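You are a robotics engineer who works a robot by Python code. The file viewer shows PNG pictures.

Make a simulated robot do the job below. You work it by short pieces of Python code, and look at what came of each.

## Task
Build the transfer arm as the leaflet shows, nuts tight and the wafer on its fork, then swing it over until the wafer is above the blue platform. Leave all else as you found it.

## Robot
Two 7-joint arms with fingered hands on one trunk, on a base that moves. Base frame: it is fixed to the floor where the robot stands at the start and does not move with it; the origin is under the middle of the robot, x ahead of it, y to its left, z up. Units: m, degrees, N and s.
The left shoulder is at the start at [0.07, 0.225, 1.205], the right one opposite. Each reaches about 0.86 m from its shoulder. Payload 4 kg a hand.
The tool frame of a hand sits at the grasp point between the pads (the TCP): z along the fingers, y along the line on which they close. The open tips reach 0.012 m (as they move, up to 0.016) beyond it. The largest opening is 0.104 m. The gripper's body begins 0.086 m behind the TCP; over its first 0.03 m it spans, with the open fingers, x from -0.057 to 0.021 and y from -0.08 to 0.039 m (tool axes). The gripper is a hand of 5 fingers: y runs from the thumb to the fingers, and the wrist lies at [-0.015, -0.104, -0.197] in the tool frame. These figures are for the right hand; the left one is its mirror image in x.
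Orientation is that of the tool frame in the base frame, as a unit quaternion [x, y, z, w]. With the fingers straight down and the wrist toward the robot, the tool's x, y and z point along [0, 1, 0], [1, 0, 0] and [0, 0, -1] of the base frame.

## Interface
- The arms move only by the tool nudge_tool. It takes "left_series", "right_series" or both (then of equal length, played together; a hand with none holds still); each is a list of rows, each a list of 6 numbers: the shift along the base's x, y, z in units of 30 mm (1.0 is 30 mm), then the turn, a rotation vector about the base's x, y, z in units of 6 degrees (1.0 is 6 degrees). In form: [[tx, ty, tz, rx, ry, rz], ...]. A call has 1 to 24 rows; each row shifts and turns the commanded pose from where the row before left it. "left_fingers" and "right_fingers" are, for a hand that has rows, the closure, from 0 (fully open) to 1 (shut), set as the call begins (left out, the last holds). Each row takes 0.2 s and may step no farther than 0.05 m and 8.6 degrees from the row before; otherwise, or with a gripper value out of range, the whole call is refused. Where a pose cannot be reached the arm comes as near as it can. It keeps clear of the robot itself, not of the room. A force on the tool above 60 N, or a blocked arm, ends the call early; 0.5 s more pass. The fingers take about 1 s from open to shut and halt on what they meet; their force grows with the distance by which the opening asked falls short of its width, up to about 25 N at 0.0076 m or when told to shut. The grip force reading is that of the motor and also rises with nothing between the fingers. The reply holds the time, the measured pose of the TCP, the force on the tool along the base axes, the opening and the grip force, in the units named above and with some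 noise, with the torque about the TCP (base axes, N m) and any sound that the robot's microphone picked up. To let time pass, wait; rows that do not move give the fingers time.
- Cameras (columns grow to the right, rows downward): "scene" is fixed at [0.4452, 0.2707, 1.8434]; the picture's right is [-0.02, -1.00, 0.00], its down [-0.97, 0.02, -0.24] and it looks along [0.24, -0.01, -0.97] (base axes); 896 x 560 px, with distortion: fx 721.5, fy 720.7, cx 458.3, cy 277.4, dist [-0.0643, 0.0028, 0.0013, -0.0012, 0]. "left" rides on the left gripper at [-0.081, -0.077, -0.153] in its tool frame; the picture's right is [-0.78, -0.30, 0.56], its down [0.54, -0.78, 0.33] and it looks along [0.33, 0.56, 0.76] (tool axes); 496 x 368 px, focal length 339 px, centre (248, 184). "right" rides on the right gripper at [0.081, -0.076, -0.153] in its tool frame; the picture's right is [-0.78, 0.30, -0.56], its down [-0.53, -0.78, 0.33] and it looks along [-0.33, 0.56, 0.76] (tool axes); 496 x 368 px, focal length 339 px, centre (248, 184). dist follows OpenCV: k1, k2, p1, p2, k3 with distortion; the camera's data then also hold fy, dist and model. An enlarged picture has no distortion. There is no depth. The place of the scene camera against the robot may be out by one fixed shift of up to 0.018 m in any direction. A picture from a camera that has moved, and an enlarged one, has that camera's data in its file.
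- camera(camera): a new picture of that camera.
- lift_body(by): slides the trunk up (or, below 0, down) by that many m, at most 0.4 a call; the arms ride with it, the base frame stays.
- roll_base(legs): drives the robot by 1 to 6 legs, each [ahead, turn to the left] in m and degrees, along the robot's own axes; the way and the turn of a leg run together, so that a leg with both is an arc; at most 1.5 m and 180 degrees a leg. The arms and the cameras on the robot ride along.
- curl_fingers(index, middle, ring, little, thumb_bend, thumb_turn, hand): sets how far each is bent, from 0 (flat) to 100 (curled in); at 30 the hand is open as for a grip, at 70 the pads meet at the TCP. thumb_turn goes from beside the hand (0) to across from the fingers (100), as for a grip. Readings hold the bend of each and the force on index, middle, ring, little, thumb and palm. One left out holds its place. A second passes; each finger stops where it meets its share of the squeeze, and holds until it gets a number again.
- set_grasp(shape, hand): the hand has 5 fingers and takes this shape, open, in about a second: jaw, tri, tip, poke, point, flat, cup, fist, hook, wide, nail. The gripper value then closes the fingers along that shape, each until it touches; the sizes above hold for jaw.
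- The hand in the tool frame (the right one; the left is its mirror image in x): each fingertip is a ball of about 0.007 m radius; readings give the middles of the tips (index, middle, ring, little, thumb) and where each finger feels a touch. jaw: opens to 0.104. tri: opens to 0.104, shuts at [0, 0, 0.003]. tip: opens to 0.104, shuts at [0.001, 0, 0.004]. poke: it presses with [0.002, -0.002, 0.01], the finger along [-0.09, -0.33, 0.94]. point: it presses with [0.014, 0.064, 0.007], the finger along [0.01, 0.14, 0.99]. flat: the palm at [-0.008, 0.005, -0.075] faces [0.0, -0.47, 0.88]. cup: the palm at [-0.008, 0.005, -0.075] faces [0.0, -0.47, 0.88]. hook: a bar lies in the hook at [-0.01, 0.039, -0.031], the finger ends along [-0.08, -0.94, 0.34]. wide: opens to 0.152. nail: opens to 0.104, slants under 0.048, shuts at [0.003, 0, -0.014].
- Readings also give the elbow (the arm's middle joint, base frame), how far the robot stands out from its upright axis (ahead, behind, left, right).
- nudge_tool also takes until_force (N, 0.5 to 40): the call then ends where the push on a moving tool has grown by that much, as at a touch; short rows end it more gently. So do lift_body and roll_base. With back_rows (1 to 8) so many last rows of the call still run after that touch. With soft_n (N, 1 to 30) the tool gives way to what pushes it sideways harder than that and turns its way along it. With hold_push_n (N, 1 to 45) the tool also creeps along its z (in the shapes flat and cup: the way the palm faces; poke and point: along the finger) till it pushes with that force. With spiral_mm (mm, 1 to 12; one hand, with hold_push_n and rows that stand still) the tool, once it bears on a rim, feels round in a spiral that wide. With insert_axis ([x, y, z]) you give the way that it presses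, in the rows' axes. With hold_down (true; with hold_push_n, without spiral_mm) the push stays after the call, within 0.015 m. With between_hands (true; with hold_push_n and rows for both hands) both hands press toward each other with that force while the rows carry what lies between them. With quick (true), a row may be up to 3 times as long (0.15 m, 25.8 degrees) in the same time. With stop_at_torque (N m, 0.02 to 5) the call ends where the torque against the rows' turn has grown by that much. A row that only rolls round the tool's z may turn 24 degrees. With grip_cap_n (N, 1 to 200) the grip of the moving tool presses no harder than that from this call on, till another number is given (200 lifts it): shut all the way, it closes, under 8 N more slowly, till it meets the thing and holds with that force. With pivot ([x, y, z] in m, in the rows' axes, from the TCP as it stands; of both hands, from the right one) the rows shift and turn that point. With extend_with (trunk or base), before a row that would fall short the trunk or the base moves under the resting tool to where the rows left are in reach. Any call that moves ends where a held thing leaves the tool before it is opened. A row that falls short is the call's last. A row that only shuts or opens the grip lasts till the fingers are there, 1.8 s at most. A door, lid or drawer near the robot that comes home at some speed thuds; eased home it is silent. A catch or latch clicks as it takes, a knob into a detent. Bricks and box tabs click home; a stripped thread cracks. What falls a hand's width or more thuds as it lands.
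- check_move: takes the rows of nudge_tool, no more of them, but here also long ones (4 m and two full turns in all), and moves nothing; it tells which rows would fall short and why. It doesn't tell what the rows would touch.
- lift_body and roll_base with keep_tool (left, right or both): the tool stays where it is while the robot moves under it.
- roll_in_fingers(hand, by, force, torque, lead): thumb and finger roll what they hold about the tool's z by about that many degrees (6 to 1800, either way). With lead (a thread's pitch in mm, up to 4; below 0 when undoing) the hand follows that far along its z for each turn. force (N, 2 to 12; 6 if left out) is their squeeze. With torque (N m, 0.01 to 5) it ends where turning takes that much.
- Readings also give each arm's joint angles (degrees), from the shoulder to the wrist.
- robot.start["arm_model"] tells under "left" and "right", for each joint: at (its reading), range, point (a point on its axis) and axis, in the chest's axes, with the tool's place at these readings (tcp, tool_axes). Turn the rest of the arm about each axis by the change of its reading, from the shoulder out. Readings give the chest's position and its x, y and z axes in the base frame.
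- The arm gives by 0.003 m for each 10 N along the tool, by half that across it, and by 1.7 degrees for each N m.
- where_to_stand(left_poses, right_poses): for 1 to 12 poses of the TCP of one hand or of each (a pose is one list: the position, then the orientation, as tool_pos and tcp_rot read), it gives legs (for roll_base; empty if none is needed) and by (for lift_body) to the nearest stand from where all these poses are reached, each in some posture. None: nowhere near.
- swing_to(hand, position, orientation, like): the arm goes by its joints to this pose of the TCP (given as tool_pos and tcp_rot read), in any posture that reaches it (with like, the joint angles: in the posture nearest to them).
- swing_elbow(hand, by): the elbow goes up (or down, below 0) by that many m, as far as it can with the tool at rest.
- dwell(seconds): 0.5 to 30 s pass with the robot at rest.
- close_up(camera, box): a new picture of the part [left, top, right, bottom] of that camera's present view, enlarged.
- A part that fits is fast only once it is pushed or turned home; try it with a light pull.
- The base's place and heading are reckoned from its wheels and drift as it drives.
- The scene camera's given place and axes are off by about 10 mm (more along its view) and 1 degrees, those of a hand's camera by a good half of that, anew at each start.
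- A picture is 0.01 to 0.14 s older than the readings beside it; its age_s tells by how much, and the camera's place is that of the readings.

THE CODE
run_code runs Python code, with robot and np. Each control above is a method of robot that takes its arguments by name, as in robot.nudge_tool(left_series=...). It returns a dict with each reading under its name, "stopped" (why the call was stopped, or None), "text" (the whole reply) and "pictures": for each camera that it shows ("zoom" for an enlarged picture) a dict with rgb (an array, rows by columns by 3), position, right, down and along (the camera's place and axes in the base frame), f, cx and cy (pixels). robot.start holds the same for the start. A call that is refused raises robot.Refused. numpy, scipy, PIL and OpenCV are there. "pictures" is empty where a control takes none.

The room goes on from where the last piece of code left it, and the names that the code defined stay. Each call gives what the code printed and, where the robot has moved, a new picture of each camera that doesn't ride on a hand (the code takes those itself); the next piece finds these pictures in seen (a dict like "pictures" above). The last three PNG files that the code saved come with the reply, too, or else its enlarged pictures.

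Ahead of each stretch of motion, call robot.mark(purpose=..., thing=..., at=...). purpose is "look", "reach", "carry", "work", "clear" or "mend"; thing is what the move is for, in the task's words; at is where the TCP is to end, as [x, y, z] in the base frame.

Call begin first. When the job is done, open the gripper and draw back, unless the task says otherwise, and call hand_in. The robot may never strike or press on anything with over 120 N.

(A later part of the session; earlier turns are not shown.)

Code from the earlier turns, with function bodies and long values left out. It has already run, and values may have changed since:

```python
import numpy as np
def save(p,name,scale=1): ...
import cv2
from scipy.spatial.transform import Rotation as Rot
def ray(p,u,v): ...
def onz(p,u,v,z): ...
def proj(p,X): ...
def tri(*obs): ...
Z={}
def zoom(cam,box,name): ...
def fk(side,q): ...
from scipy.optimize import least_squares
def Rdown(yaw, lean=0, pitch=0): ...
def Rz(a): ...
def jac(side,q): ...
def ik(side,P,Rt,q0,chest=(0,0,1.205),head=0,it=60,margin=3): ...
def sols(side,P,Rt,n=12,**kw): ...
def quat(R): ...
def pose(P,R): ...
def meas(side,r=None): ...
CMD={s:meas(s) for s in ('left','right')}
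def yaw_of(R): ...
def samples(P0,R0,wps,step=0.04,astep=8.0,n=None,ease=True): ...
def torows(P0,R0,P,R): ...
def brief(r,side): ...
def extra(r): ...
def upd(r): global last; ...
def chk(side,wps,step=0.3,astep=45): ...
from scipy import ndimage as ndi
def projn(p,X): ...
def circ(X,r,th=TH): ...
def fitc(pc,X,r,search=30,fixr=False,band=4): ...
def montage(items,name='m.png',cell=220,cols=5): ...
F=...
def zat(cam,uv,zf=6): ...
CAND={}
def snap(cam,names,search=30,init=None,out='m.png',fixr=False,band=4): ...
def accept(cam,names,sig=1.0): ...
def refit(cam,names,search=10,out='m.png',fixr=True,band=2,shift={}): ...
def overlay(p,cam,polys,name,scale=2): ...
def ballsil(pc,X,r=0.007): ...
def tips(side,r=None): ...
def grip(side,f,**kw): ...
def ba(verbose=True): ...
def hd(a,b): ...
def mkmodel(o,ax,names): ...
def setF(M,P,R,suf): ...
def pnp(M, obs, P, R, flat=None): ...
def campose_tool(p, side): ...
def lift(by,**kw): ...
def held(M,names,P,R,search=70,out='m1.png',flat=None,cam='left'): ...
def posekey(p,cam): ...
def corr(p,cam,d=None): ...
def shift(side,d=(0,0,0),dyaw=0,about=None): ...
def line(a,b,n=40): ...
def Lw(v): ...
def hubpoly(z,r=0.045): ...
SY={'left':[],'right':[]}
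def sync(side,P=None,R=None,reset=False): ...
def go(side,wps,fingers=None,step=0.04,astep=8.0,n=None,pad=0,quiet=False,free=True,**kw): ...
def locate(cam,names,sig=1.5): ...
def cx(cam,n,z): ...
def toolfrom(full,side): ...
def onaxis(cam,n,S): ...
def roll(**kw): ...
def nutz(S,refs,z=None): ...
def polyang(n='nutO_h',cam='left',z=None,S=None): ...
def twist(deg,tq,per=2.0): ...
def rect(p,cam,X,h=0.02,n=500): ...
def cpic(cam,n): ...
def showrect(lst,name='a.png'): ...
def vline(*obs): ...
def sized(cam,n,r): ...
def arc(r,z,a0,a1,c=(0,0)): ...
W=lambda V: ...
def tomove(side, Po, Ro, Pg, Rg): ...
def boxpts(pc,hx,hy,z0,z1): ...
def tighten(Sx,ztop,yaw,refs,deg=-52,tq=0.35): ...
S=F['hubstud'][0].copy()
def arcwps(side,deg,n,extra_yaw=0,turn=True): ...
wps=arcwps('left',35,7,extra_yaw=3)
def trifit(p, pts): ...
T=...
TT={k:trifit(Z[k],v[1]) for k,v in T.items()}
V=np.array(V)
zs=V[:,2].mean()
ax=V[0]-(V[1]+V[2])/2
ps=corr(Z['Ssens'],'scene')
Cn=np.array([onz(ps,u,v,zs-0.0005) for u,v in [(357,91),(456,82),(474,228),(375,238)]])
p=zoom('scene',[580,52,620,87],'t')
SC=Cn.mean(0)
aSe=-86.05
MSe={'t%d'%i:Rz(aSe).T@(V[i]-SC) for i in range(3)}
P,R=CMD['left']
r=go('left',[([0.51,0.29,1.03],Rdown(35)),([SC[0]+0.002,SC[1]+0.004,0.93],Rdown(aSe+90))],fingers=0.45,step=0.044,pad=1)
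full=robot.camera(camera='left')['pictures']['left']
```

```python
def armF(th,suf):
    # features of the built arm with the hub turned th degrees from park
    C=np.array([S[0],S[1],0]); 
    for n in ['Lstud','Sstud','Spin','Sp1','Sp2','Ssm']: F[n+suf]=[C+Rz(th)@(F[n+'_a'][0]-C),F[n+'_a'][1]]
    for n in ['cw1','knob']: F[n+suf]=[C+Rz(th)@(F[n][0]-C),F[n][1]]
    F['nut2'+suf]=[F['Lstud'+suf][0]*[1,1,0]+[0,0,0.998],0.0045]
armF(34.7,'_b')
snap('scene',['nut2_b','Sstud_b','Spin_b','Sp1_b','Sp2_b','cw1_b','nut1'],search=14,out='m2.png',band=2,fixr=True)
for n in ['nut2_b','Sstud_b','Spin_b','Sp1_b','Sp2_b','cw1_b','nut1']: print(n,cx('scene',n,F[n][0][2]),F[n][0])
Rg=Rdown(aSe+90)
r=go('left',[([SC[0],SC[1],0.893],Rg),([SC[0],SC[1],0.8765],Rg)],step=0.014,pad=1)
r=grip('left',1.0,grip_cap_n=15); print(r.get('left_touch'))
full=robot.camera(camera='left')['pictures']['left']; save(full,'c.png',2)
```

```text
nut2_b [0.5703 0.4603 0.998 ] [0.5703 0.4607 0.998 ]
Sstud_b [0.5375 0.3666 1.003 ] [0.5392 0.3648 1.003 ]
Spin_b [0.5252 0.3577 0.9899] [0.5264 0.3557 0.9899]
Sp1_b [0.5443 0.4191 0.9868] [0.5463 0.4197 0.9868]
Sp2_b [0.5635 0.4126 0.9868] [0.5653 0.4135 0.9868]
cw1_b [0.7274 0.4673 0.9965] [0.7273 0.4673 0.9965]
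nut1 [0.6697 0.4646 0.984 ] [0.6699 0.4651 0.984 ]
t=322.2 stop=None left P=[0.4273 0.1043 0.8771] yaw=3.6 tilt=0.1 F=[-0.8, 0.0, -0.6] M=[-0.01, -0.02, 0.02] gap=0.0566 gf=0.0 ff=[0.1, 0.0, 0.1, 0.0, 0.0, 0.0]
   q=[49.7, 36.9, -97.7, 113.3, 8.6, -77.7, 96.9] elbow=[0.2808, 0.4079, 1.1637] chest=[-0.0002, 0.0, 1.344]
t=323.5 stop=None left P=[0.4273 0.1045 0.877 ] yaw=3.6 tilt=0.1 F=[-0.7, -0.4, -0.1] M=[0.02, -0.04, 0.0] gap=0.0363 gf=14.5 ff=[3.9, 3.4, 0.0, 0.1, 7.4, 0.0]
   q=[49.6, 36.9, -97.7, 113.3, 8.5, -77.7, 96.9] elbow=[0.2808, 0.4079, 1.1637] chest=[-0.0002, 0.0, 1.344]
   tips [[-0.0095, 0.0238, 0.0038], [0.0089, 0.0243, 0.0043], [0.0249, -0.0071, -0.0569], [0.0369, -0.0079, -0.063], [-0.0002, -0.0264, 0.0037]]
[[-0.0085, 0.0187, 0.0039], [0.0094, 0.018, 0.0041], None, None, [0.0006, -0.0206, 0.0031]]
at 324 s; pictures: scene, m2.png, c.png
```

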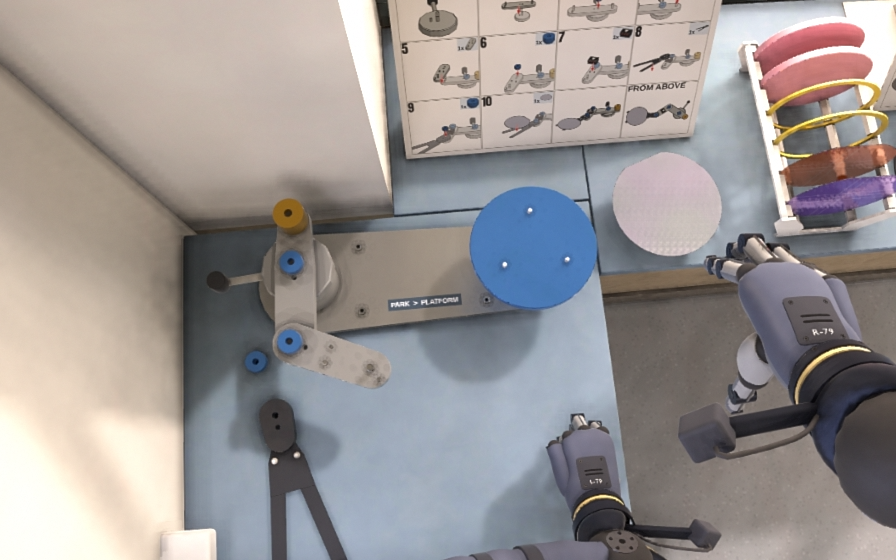

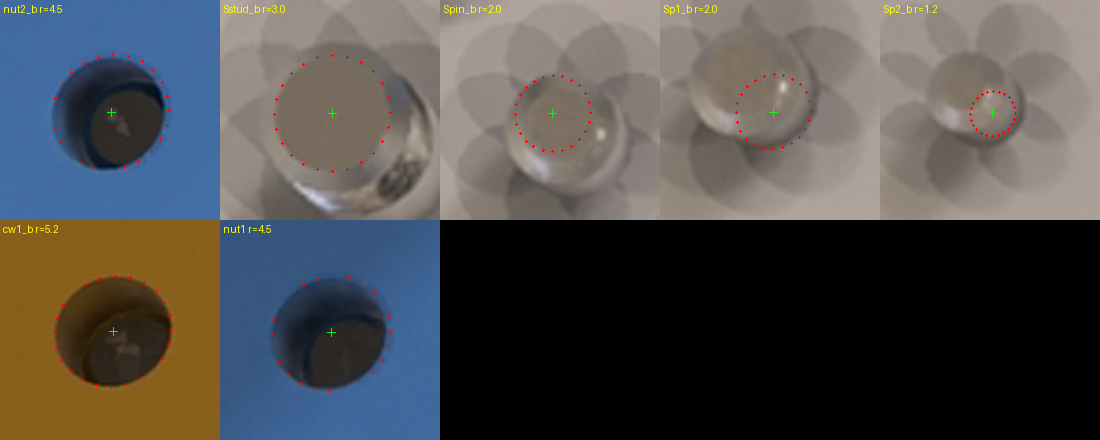

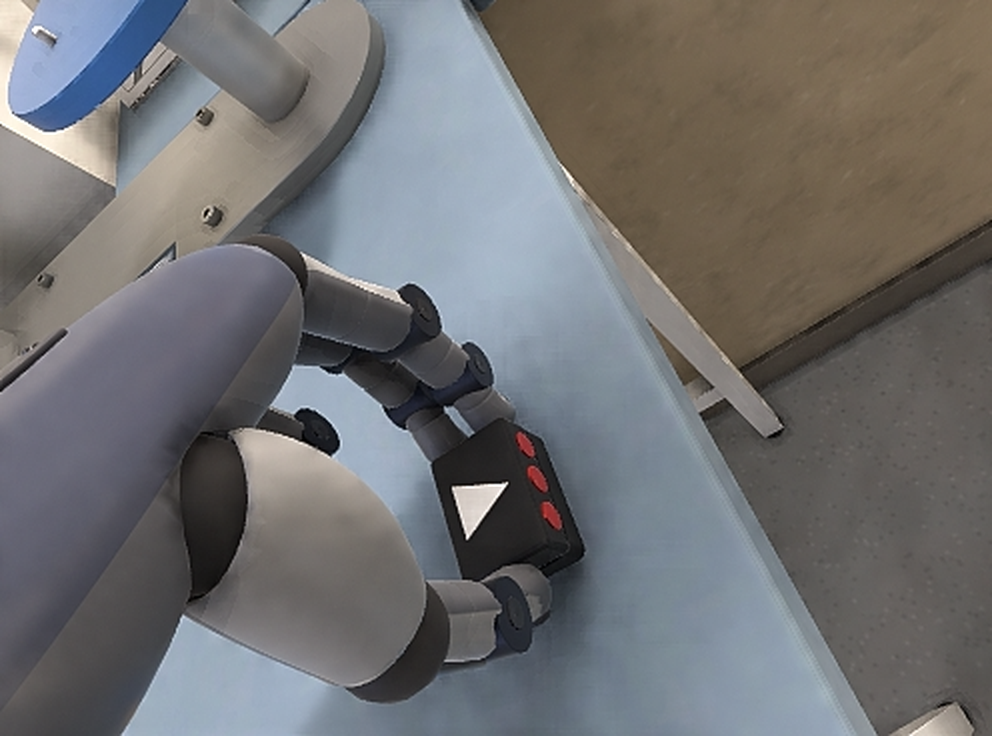

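```python
refit('scene',['Spin_b','Sp1_b','Sp2_b'],out='m2.png',shift={'Spin_b':(0,6),'Sp1_b':(-33,-42),'Sp2_b':(-25,-25)},band=1)
for n in ['nut2_b','Sstud_b','Spin_b','Sp1_b','Sp2_b','cw1_b']: F[n][0]=cx('scene',n,F[n][0][2]); print(n,F[n][0])
aSb=hd('nut2_b','Sstud_b')[1]; PC=F['Sstud_b'][0]-Rz(aSb)@np.array([0.0539,0,0]); print(aSb,PC,(F['Sp1_b'][0]+F['Sp2_b'][0])/2,hd('Sp1_b','Sp2_b'),hd('Sstud_b','Spin_b'))
def sensor(P,R,out='m1.png'):
    full=robot.camera(camera='left')['pictures']['left']; uv=proj(corr(full,'left'),P); p=zat('left',uv+[6,0],4.2); pc=corr(p,'left')
    pts=projn(pc,[P+R@MSe['t%d'%i] for i in range(3)])
    g=p['rgb'].astype(float).min(2); m=ndi.binary_opening(g>0.72*np.percentile(g[int(pts[:,1].mean())-15:int(pts[:,1].mean())+15,int(pts[:,0].mean())-15:int(pts[:,0].mean())+15],80),iterations=2); lab,_=ndi.label(m); c=pts.mean(0).astype(int)
    pts=pts+np.array(ndi.center_of_mass(lab==lab[c[1],c[0]]))[::-1]-pts.mean(0)
    q=trifit(p,pts)
    for i in range(3): CAND[('left','t%d'%i)]=dict(p={k:v for k,v in p.items() if k!='rgb'},uv=q[i],rgb=p['rgb'])
    return p,full
p,full=sensor(SC,Rz(aSe)); Pt,Rt=CMD['left']
def pnpz(M,obs,P,R,z,sz=0.0004,flat=0.5):
    def res(x):
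        RR=Rot.from_rotvec(x[3:]).as_matrix()@R; e=[]
        for n,cam,k in obs:
            c=CAND[(cam,k)]; e+=list(projn(corr(c['p'],cam),P+x[:3]+RR@M[n])[0]-c['uv'])
        return np.r_[e,(P[2]+x[2]-z)/sz,np.degrees(RR[:2,2])/flat]
    s=least_squares(res,np.zeros(6),x_scale=1e-3); x=s.x; RR=Rot.from_rotvec(x[3:]).as_matrix()@R
    print('pnp P',P+x[:3],'ypr',Rot.from_matrix(RR).as_euler('ZYX',degrees=True).round(2),'res',s.fun.round(1)); return P+x[:3],RR
TO=[('t%d'%i,'left','t%d'%i) for i in range(3)]
Pq,Rq=pnpz(MSe,TO,SC,Rz(aSe),SC[2],0.0002,0.2); Pt,Rt=toolfrom(full,'left'); seT=Rt.T@(Pq-Pt); RsT=Rt.T@Rq; print(seT,Pt,CMD['left'][0])
robot.mark(purpose='carry',thing='sensor',at=[PC[0],PC[1],1.002])
Rg=Rz(aSb)@RsT.T; Pg=np.array([PC[0],PC[1],1.0165])-Rg@seT
r=go('left',[([SC[0]+0.002,SC[1]+0.006,0.93],Rdown(2)),([0.475,0.27,1.035],Rdown(-9)),(Pg+[-0.02,-0.012,0.014],Rg),(Pg,Rg)],step=0.038,pad=2)
P,R=meas('left'); p,full=sensor(P+R@seT,R@RsT)
snap('left',['Sstud_b','Spin_b','bolt2','bolt1'],search=25,out='m1.png',band=3); save(full,'b.png',2)
```

```text
nut2_b [0.5703 0.4603 0.998 ]
Sstud_b [0.5375 0.3666 1.003 ]
Spin_b [0.5251 0.3578 0.9899]
Sp1_b [0.5462 0.4209 0.9868]
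Sp2_b [0.565  0.4142 0.9868]
cw1_b [0.7274 0.4673 0.9965]
-109.3 [0.5553 0.4175 1.003 ] [0.5556 0.4175 0.9868] (np.float64(19.95), np.float64(-19.5)) (np.float64(15.14), np.float64(-144.5))
pnp P [0.4267 0.1029 0.8798] ypr [-85.87  -0.04  -0.01] res [ 0.8 -0.6 -0.4 -0.5 -0.4  1.  -0.3  0.   0.2]
[-0.0022 -0.0025 -0.0042] [0.429  0.1052 0.8757] [0.4274 0.1043 0.8766]
t=326.8 stop=None left P=[0.556  0.4168 1.0119] yaw=-19.8 tilt=0.4 F=[0.4, -0.2, -0.3] M=[-0.02, 0.01, 0.0] gap=0.0339 gf=15.0 ff=[7.3, 6.8, 0.0, 0.0, 14.2, 0.1]
   q=[70.3, 73.4, -89.7, 90.0, 86.4, -34.2, -3.8] elbow=[0.1791, 0.5387, 1.3073] chest=[0.0003, -0.0001, 1.3486]
   touch [[-0.0086, 0.0178, 0.0036], [0.0073, 0.0177, 0.0044], None, None, [0.0004, -0.0215, 0.0034]]
at 327 s; pictures: scene, m2.png, m1.png, b.png
```

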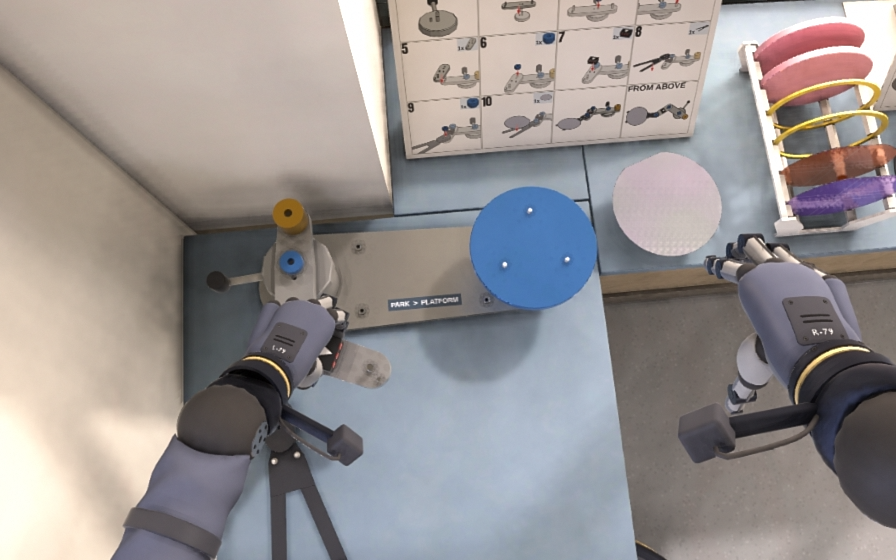

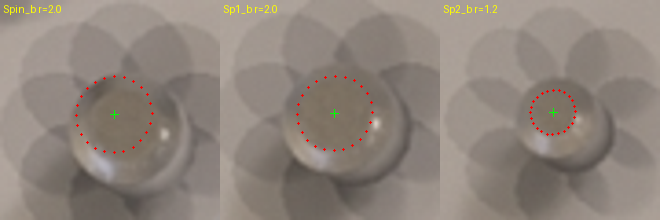

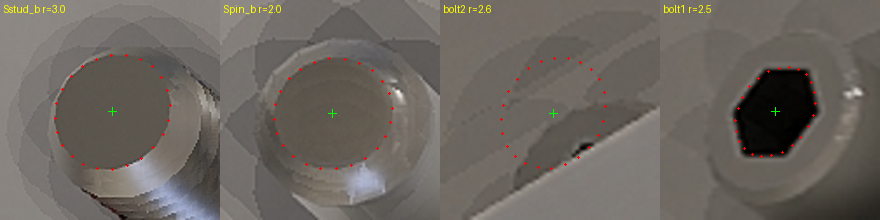

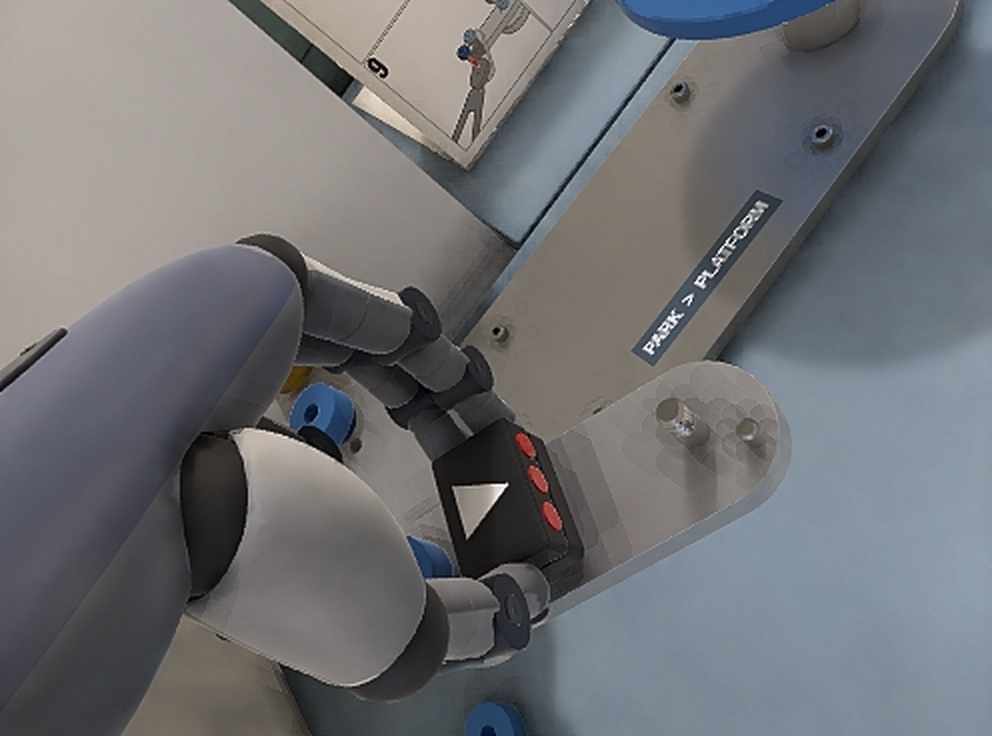

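```python
snap('left',['Sstud_b','Spin_b','bolt4','bolt1','nut1'],search=25,out='m1.png',band=3)
locate('left',['Sstud_b','bolt1','bolt4','nut1']); Pt,Rt=toolfrom(full,'left'); print(Pt,CMD['left'][0],cx('left','Sstud_b',1.003),cx('left','Spin_b',0.9899))
Pq,Rq=pnpz(MSe,TO,Pt+Rt@seT,Rt@RsT,Pt[2]+0.0031,0.0003,0.5); print(Rt.T@(Pq-Pt))
def boxl(hx,hy,z): return np.vstack([line([a*hx,b*hy,z],[c*hx,d*hy,z],14) for a,b,c,d in [(1,1,1,-1),(1,-1,-1,-1),(-1,-1,-1,1),(-1,1,1,1)]])
overlay(p,'left',[Pq+boxl(0.0135,0.0195,0)@Rq.T,Pq+boxl(0.014,0.020,-0.024)@Rq.T],'a.png',2)
```

```text
locate [ 0.66  0.06 -0.49] [ 0.02 -0.01  0.06] [ 0.3  0.4  0.3 -0.8 -0.   0.6 -0.7 -0.8]
[0.557  0.4173 1.0125] [0.5577 0.4182 1.0121] [0.5375 0.3666 1.003 ] [0.5246 0.3573 0.9899]
pnp P [0.5546 0.4163 1.0155] ypr [-109.85    0.07   -0.11] res [-0.2 -0.3  0.  -0.7  0.1  0.9 -0.2  0.1 -0.2]
[-0.0018 -0.0019 -0.0031]
at 327 s; pictures: m1.png, a.png
```

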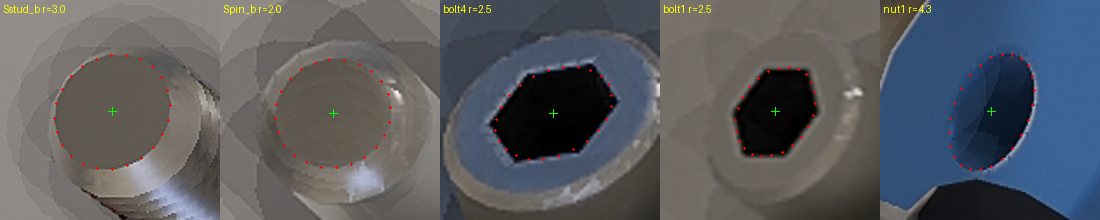

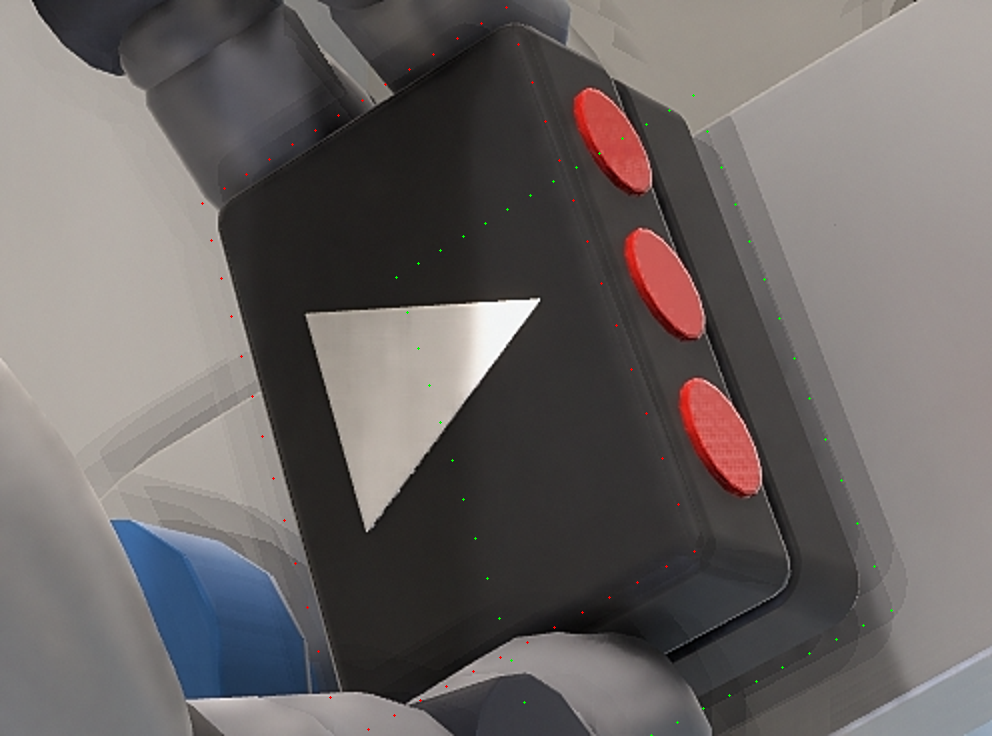

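```python
w=shift('left',(0.0012,0.0013,-0.002),0.45,about=np.array([0.5555,0.4175,0]))
r=go('left',[w],n=1,pad=1,quiet=True,free=False)
P,R=CMD['left']
r=go('left',[([P[0],P[1],0.997],R)],step=0.0025,until_force=5)
P,R=meas('left'); p,full=sensor(P+R@seT,R@RsT)
snap('left',['Sstud_b','bolt4','bolt1','nut1'],search=25,out='m1.png',band=3); save(full,'b.png',2)
locate('left',['Sstud_b','bolt1','bolt4']); Pt,Rt=toolfrom(full,'left')
Pq,Rq=pnpz(MSe,TO,Pt+Rt@seT,Rt@RsT,Pt[2]+0.0031,0.001,1.5); print(Pt,Rt.T@(Pq-Pt)); save(p,'a.png',2)
```

```text
t=329.0 stop=stopped in row 5 (left hand): the force on the tool changed by as much as was asked; the commanded pose now lies on the row's line, as far along as the tool got left P=[0.5575 0.4202 1.0085] yaw=-19.4 tilt=0.3 F=[-0.8, -0.1, 0.4] M=[-0.01, 0.03, -0.02] gap=0.0339 gf=15.0 ff=[7.4, 6.9, 0.1, 0.0, 14.8, 0.0]
   q=[69.8, 72.8, -89.5, 88.8, 86.6, -34.4, -3.9] elbow=[0.1802, 0.5307, 1.3104] chest=[0.0001, -0.0003, 1.3485]
   touch [[-0.0082, 0.018, 0.0032], [0.0083, 0.0175, 0.0039], None, None, [0.0003, -0.0231, 0.0035]]
locate [-0.49 -0.56  0.11] [-0.   -0.03 -0.01] [ 0.1 -0.2 -0.3  0.2 -0.1  0. ]
pnp P [0.5571 0.4187 1.0097] ypr [-109.06   -0.45   -0.62] res [ 0.2 -0.2 -0.2 -0.4 -0.   0.5 -0.6  0.5  0.1]
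[0.5592 0.4194 1.0072] [-0.0014 -0.0018 -0.0025]
at 329 s; pictures: scene, m1.png, b.png, a.png
```

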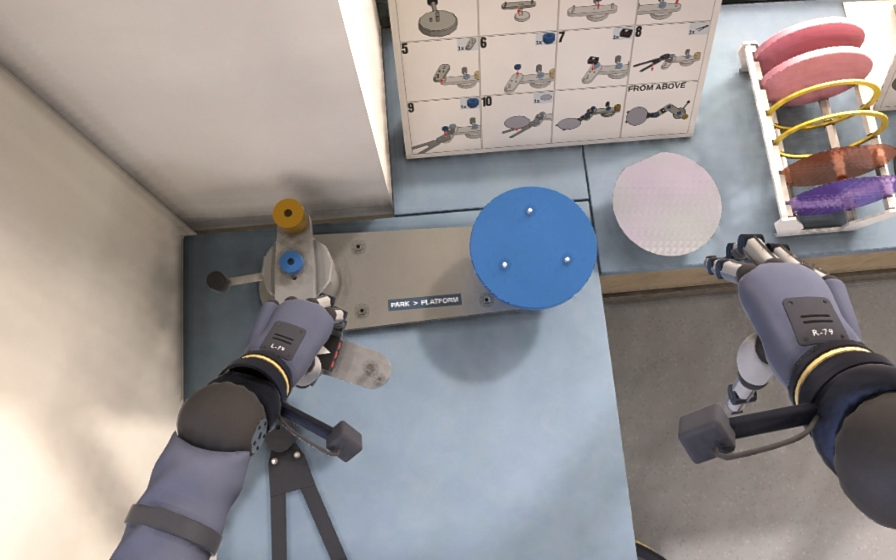

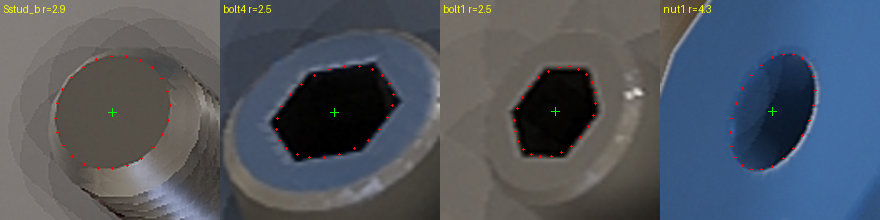

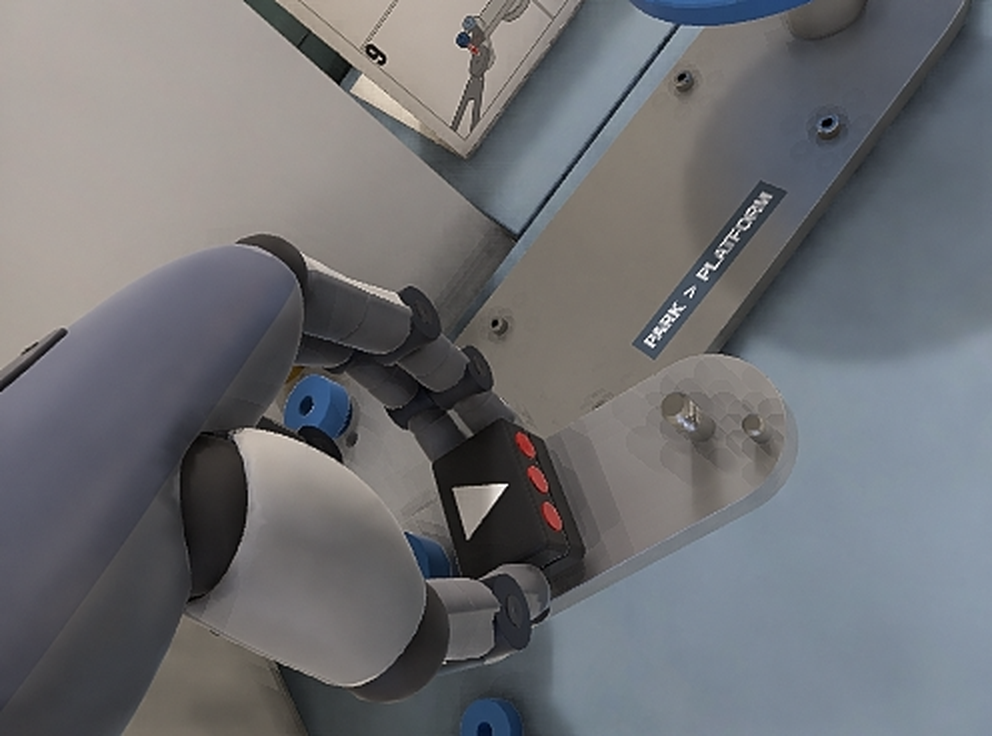

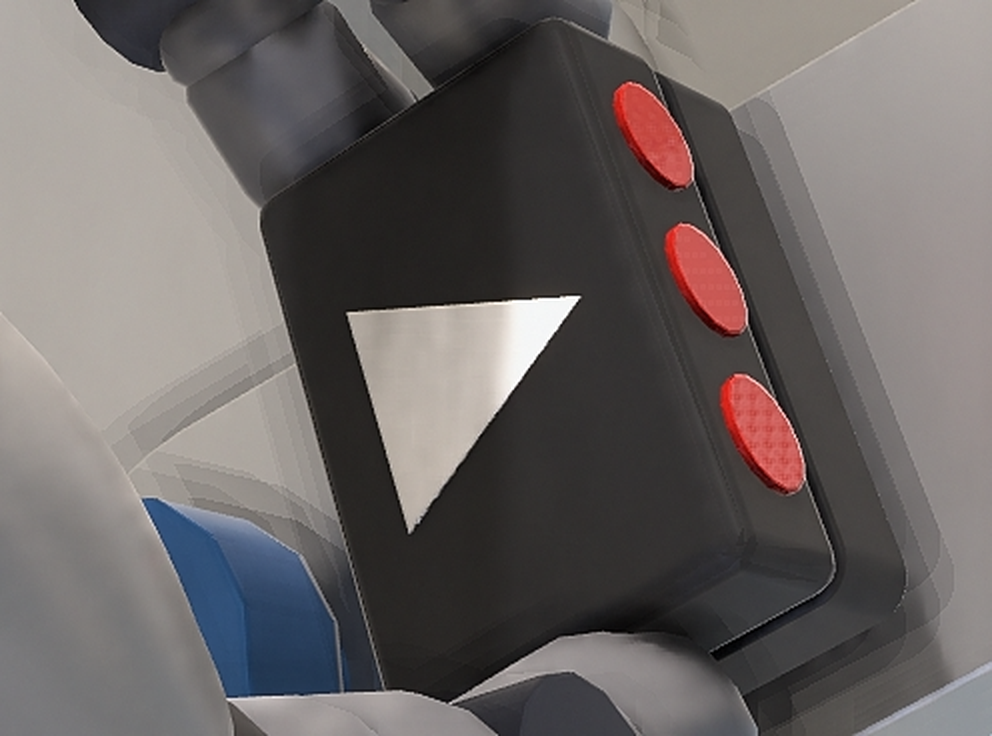

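```python
ps_=zoom('scene',[312,332,362,372],'Ssens2')
overlay(ps_,'scene',[np.array([Pq+Rq@MSe['t%d'%i] for i in range(3)]),Pq+boxl(0.014,0.020,-0.001)@Rq.T],'a.png',1)
snap('scene',['Sstud_b'],search=8,out='m2.png',band=2,fixr=True); print(cx('scene','Sstud_b',1.003),cx('left','Sstud_b',1.003))
```

```text
[0.5374 0.3666 1.003 ] [0.5374 0.3666 1.003 ]
at 329 s; pictures: Ssens2.png, a.png, m2.png
```

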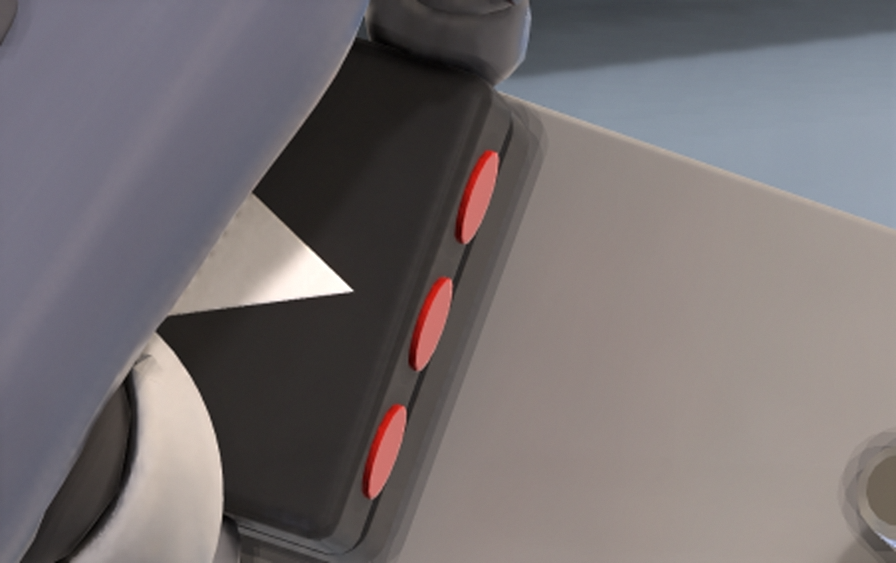

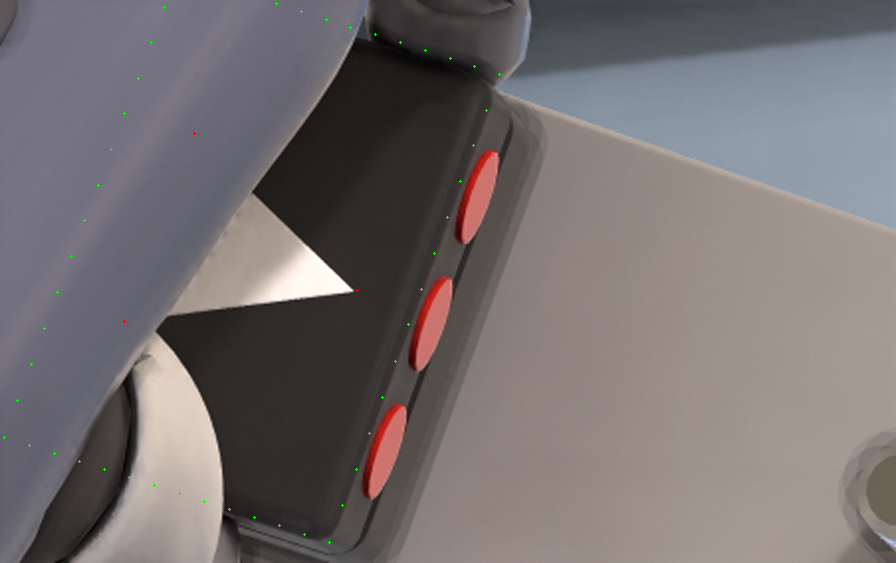

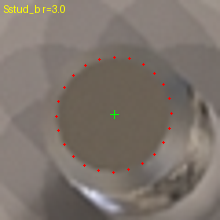

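```python
rows=[[-0.00045/0.03,-0.00045/0.03,0,0,0,-0.01]]*3+[[0.]*6]*8
r=upd(robot.nudge_tool(left_series=rows,hold_push_n=4)); brief(r,'left'); extra(r); CMD['left']=meas('left'); SY['left']=[]
P,R=meas('left'); p,full=sensor(P+R@seT,R@RsT)
snap('left',['Sstud_b','bolt4','bolt1'],search=25,out='m1.png',band=3); save(full,'b.png',2)
locate('left',['Sstud_b','bolt1','bolt4']); Pt,Rt=toolfrom(full,'left')
Pq,Rq=pnpz(MSe,TO,Pt+Rt@seT,Rt@RsT,Pt[2]+0.0028,0.001,1.5); print(Pt,Rt.T@(Pq-Pt)); save(p,'a.png',2)
```

```text
t=331.3 stop=None left P=[0.558  0.4185 1.0023] yaw=-19.8 tilt=0.1 F=[-0.5, -0.3, 3.2] M=[0.0, 0.02, -0.02] gap=0.0335 gf=14.5 ff=[6.9, 6.8, 0.1, 0.1, 14.9, 0.0]
   q=[68.9, 72.5, -89.6, 88.4, 87.0, -33.2, -4.8] elbow=[0.181, 0.534, 1.3049] chest=[-0.0017, 0.0001, 1.348]
locate [ 0.85 -0.15  0.23] [ 0.03 -0.01 -0.01] [ 0.3  0.3  0.2 -1.  -0.7  0. ]
pnp P [0.5553 0.4174 1.0038] ypr [-109.42    0.17   -0.49] res [-0.  -0.2 -0.  -0.4  0.   0.5 -0.4  0.3 -0.2]
[0.5574 0.4183 1.0014] [-0.0016 -0.0017 -0.0024]
at 331 s; pictures: scene, m1.png, b.png, a.png
```

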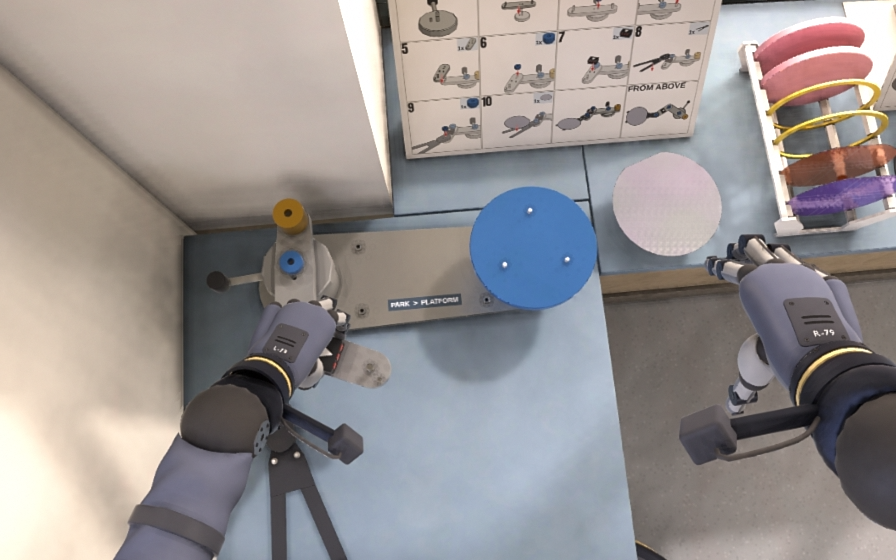

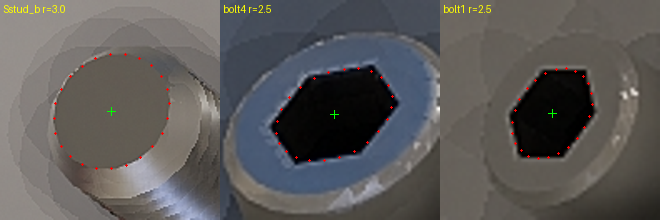

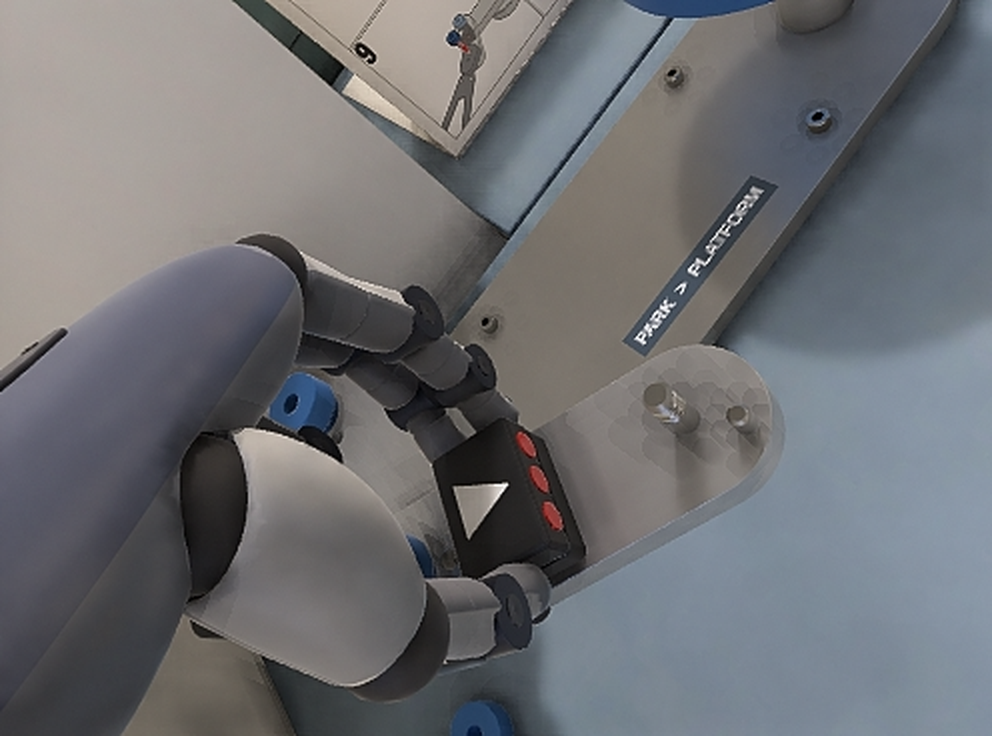

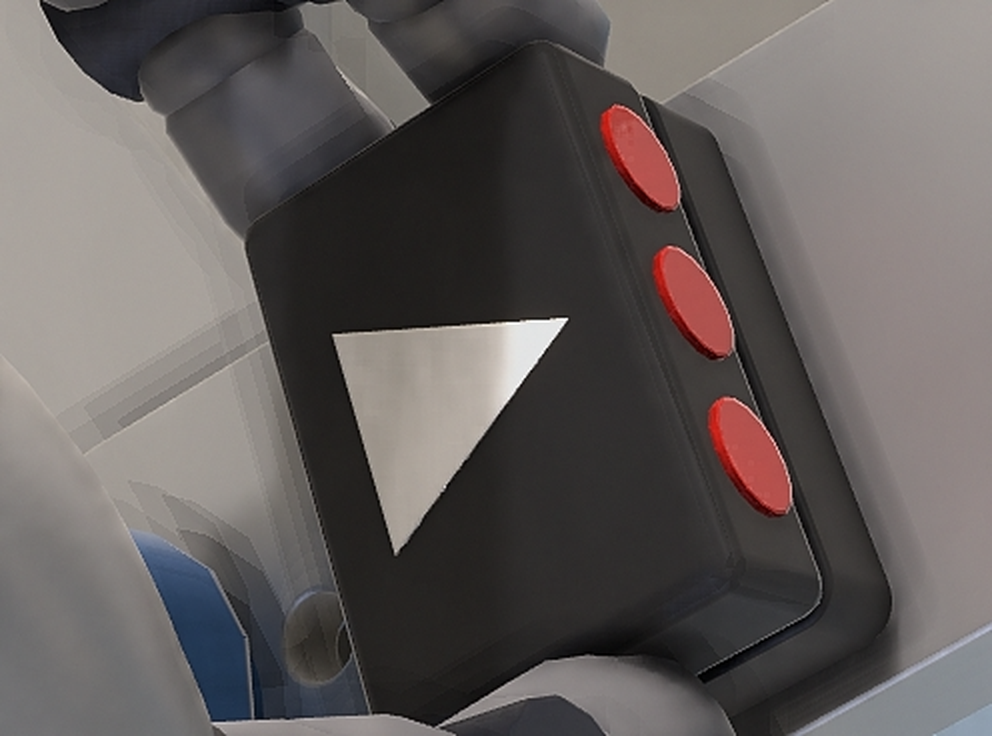

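```python
robot.mark(purpose='clear',thing='sensor',at=[0.555,0.42,1.035])
r=grip('left',0.48); sync('left',reset=True)
aF=hd('Fbig','Fsm')[1]%360; FB=F['Fbig'][0].copy(); GF=FB+Rz(aF)@np.array([0.017,0,0]); print(aF,FB,GF)
P,R=CMD['left']
t=chk('left',[([P[0],P[1],1.035],Rdown(-19)),([0.50,0.47,1.04],Rdown(50)),([GF[0],GF[1],0.96],Rdown(aF-90)),([GF[0],GF[1],0.87],Rdown(aF-90)),([GF[0],GF[1],1.03],Rdown(aF-90)),([0.524,0.357,1.03],Rdown(125)),([0.524,0.357,0.993],Rdown(125))])
r=go('left',[([P[0],P[1],1.028],Rdown(-18))],step=0.016,quiet=True)
robot.mark(purpose='reach',thing='fork',at=[GF[0],GF[1],0.87])
r=go('left',[([0.51,0.45,1.04],Rdown(45)),([GF[0],GF[1]-0.003,0.99],Rdown(92)),([GF[0],GF[1],0.93],Rdown(aF-90))],fingers=0.44,step=0.04,pad=1)
full=snap('left',['Fbig','Fsm','nutA'],search=30,out='m1.png',band=3); save(full,'b.png',2)
```

```text
t=332.8 stop=None left P=[0.5586 0.4179 0.9988] yaw=-19.6 tilt=0.1 F=[0.1, -0.1, -0.2] M=[0.01, 0.0, 0.0] gap=0.0539 gf=0.1 ff=[0.0, 0.1, 0.1, 0.1, 0.0, 0.1]
   q=[68.8, 72.4, -89.7, 88.3, 86.9, -33.2, -4.7] elbow=[0.1796, 0.5334, 1.3039] chest=[0.0014, -0.0005, 1.348]
   tips [[-0.0094, 0.0339, 0.0037], [0.0087, 0.0346, 0.0036], [0.0253, -0.0058, -0.0566], [0.0367, -0.0077, -0.0627], [0.0004, -0.0355, 0.0032]]
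193.5 [0.4933 0.5058 0.8678] [0.4768 0.5019 0.8678]
9 rows: every row is in reach
left fingertips at the last pose, as now bent (base frame): [[0.511, 0.391, 0.989], [0.496, 0.38, 0.989], [0.506, 0.338, 1.05], [0.498, 0.33, 1.056], [0.543, 0.329, 0.99]]
t=337.7 stop=None left P=[0.4738 0.5011 0.9285] yaw=103.8 tilt=0.3 F=[-0.5, 0.2, -0.2] M=[-0.02, 0.04, -0.01] gap=0.0578 gf=0.1 ff=[0.1, 0.1, 0.0, 0.0, 0.0, 0.0]
   q=[60.0, 61.0, -86.9, 85.1, 49.3, -91.5, 135.9] elbow=[0.2218, 0.5055, 1.2576] chest=[0.0006, 0.0007, 1.346]
at 338 s; pictures: scene, m1.png, b.png
```

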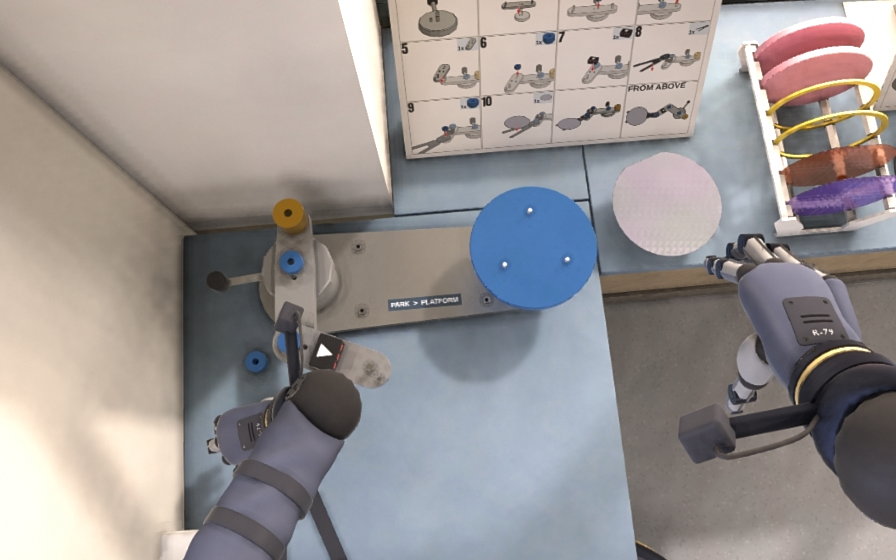

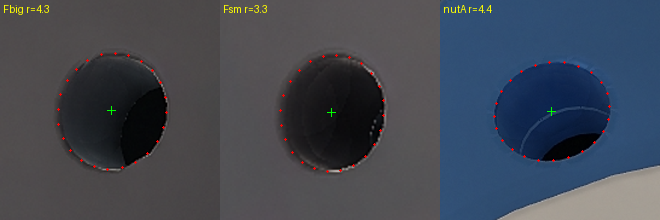

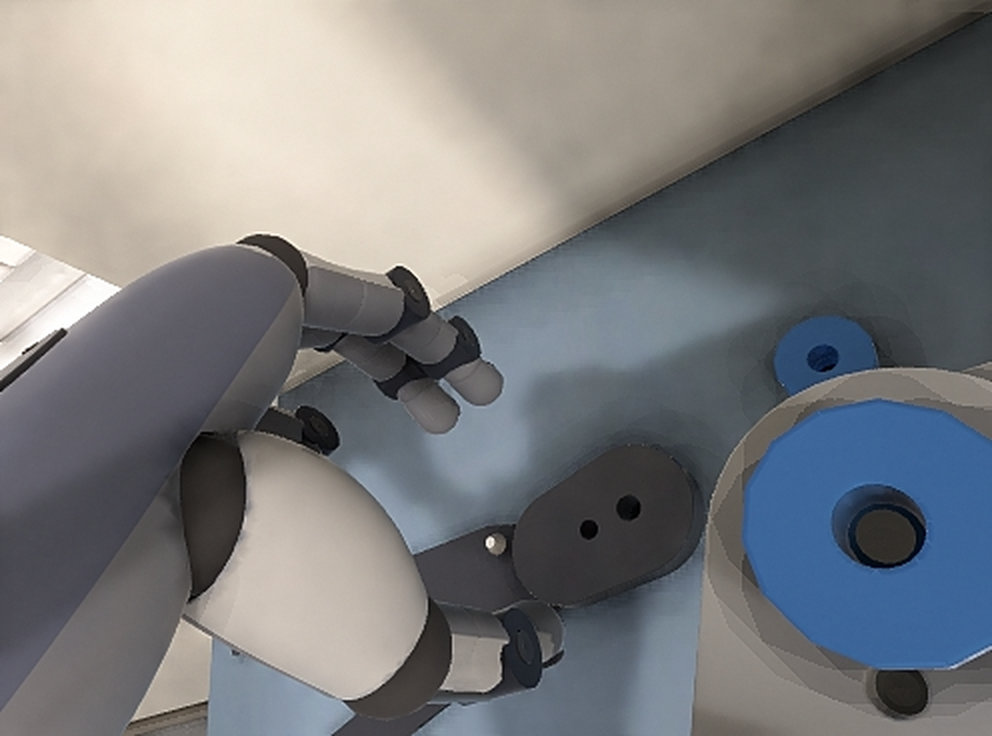

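```python
accept('left',['Fbig','Fsm','nutA'],1.5); ba(['Fbig','Fsm','nutA','hubstud'])
aF=hd('Fbig','Fsm')[1]%360; FB=F['Fbig'][0].copy()
def tf(X): return Rz(aF).T@(X-FB)
b1,e1=tri((corr(Z['Sfork'],'scene'),272,521),(corr(Z['L0fork'],'left'),236,274)); b2,e2=tri((corr(Z['Sfork'],'scene'),371,494),(corr(Z['L0fork'],'left'),289,227))
b3=onz(corr(Z['L0tip'],'left'),343,327,(b1[2]+b2[2])/2)
print(aF,tf(b1),tf(b2),tf(b3),b1,e1,e2)
pl=corr(Z['L0tip'],'left'); zz=0.8585
print('tip',[tf(onz(pl,u,v,zz)) for u,v in [(395,303),(401,362),(20,0),(0,113),(290,362)]])
psb=corr(Z['Sbox'],'scene'); print('plate',[tf(onz(psb,u,v,zz)) for u,v in [(553,268),(609,253),(668,239),(724,222),(546,148),(683,105)]])
p=zoom('left',[225,210,360,315],'t')
Wf=lambda V: FB+V@Rz(aF).T
def headout(z,r=0.02,L=0.026): return np.vstack([arc(r,z,90,270),arc(r,z,-90,90,(L,0)),line([0,r,z],[L,r,z],10),line([0,-r,z],[L,-r,z],10)])
overlay(p,'left',[Wf(headout(0,0.0197)),Wf(headout(-0.0115,0.02))],'a.png',2)
```

```text
rms px 0.48 cost 27.6 n 119 worst [('left', 'knob', 95, 2.2), ('scene', 'knob', 2, 1.3), ('left', 'Lsm', 64, 1.2), ('left', 'knob', 92, 1.1)]
scene [ 1.3 13.1 15.8] [ 0.01  0.13 -0.06] +- [1.9 2.  1.9] [0.12 0.11 0.08]
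left [ 4.6 -0.1  0.8] [ 0.21 -0.37 -0.62] +- [0.8 0.6 1.1] [0.07 0.07 0.07]
right [-8.3 -5.5  9.1] [-0.05  0.34  0.19] +- [1.6 1.6 1.5] [0.19 0.18 0.13]
Fbig      [0.4932 0.5059 0.8679] [0.3 0.4 1.4]
Fsm       [0.4776 0.5021 0.8679] [0.3 0.4 1.4]
hubstud   [0.6697 0.4649 0.9769] [0.4 0.5 1.4]
nutA      [0.564  0.5334 0.8732] [0.4 0.4 1.4]
193.7 [ 0.0564 -0.0154 -0.0059] [ 0.0564  0.0151 -0.0064] [ 0.2031  0.0406 -0.0062] [0.4348 0.5074 0.862 ] [5.98794586622302e-05, 5.987945866232361e-05] [0.0001097703629435573, 0.00010977036294329372]
tip [array([ 0.2046,  0.0497, -0.0094]), array([ 0.2114,  0.0436, -0.0094]), array([ 0.1305,  0.036 , -0.0094]), array([ 0.144 ,  0.0179, -0.0094]), array([ 0.2026,  0.0293, -0.0094])]
plate [array([ 0.0997, -0.0295, -0.0094]), array([ 0.0999, -0.0103, -0.0094]), array([ 0.1006,  0.01  , -0.0094]), array([ 0.1002,  0.0295, -0.0094]), array([ 0.0605, -0.024 , -0.0094]), array([ 0.0588,  0.0242, -0.0094])]
at 338 s; pictures: t.png, a.png
```

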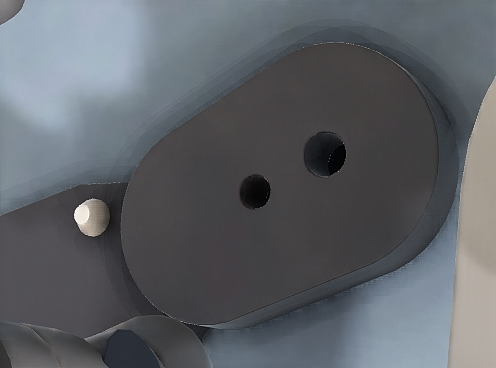

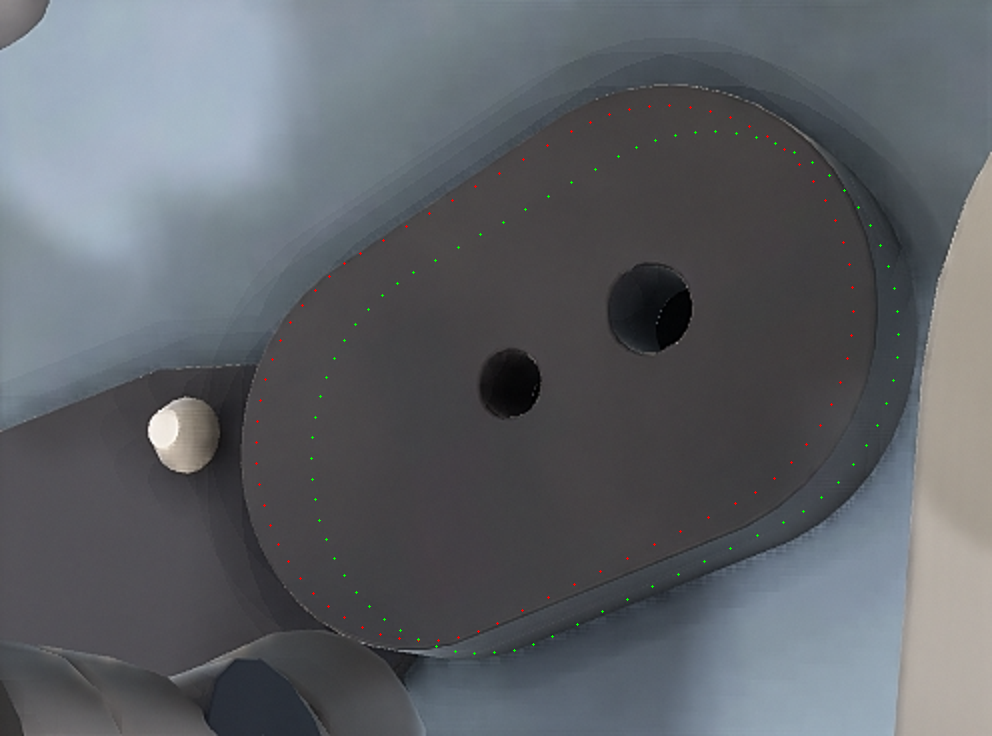

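```python
print(CMD['left'])
print(sorted(F.keys()))
print(FB)
p=robot.camera(camera='left')['pictures']['left']
s=robot.camera(camera='scene')['pictures']['scene']
from PIL import Image
Image.fromarray(p['rgb']).resize((992,736)).save('l.png')
Image.fromarray(s['rgb']).save('s.png')
```

```text
(array([0.4758, 0.5016, 0.9295]), array([[-0.972 , -0.235 ,  0.0005],
       [-0.235 ,  0.972 ,  0.0014],
       [-0.0008,  0.0012, -1.    ]]))
['Fbig', 'Fsm', 'Lbig', 'Lbig_2', 'Lbig_a', 'Lbig_h', 'Lpin', 'Lpin_2', 'Lpin_a', 'Lpin_h', 'Lplain', 'Lplain_2', 'Lplain_a', 'Lplain_h', 'Lsm', 'Lsm_2', 'Lsm_a', 'Lsm_h', 'Lstud', 'Lstud_2', 'Lstud_a', 'Lstud_b', 'Lstud_h', 'Sbig', 'Sbig_a', 'Sbig_h', 'Sp1', 'Sp1_a', 'Sp1_b', 'Sp1_h', 'Sp2', 'Sp2_a', 'Sp2_b', 'Sp2_h', 'Spin', 'Spin_a', 'Spin_b', 'Spin_h', 'Ssm', 'Ssm_a', 'Ssm_b', 'Ssm_h', 'Sstud', 'Sstud_a', 'Sstud_b', 'Sstud_h', 'bolt1', 'bolt2', 'bolt4', 'cw', 'cw1', 'cw1_b', 'cwO', 'cwO_h', 'cw_h', 'hubpin', 'hubstud', 'knob', 'knob_b', 'nut1', 'nut2_b', 'nutA', 'nutB', 'nutC', 'nutO_h', 'nut_h', 'pl1', 'pl2', 'pl3', 'plat', 'wafer']
[0.4932 0.5059 0.8679]
at 338 s; pictures: l.png, s.png
```

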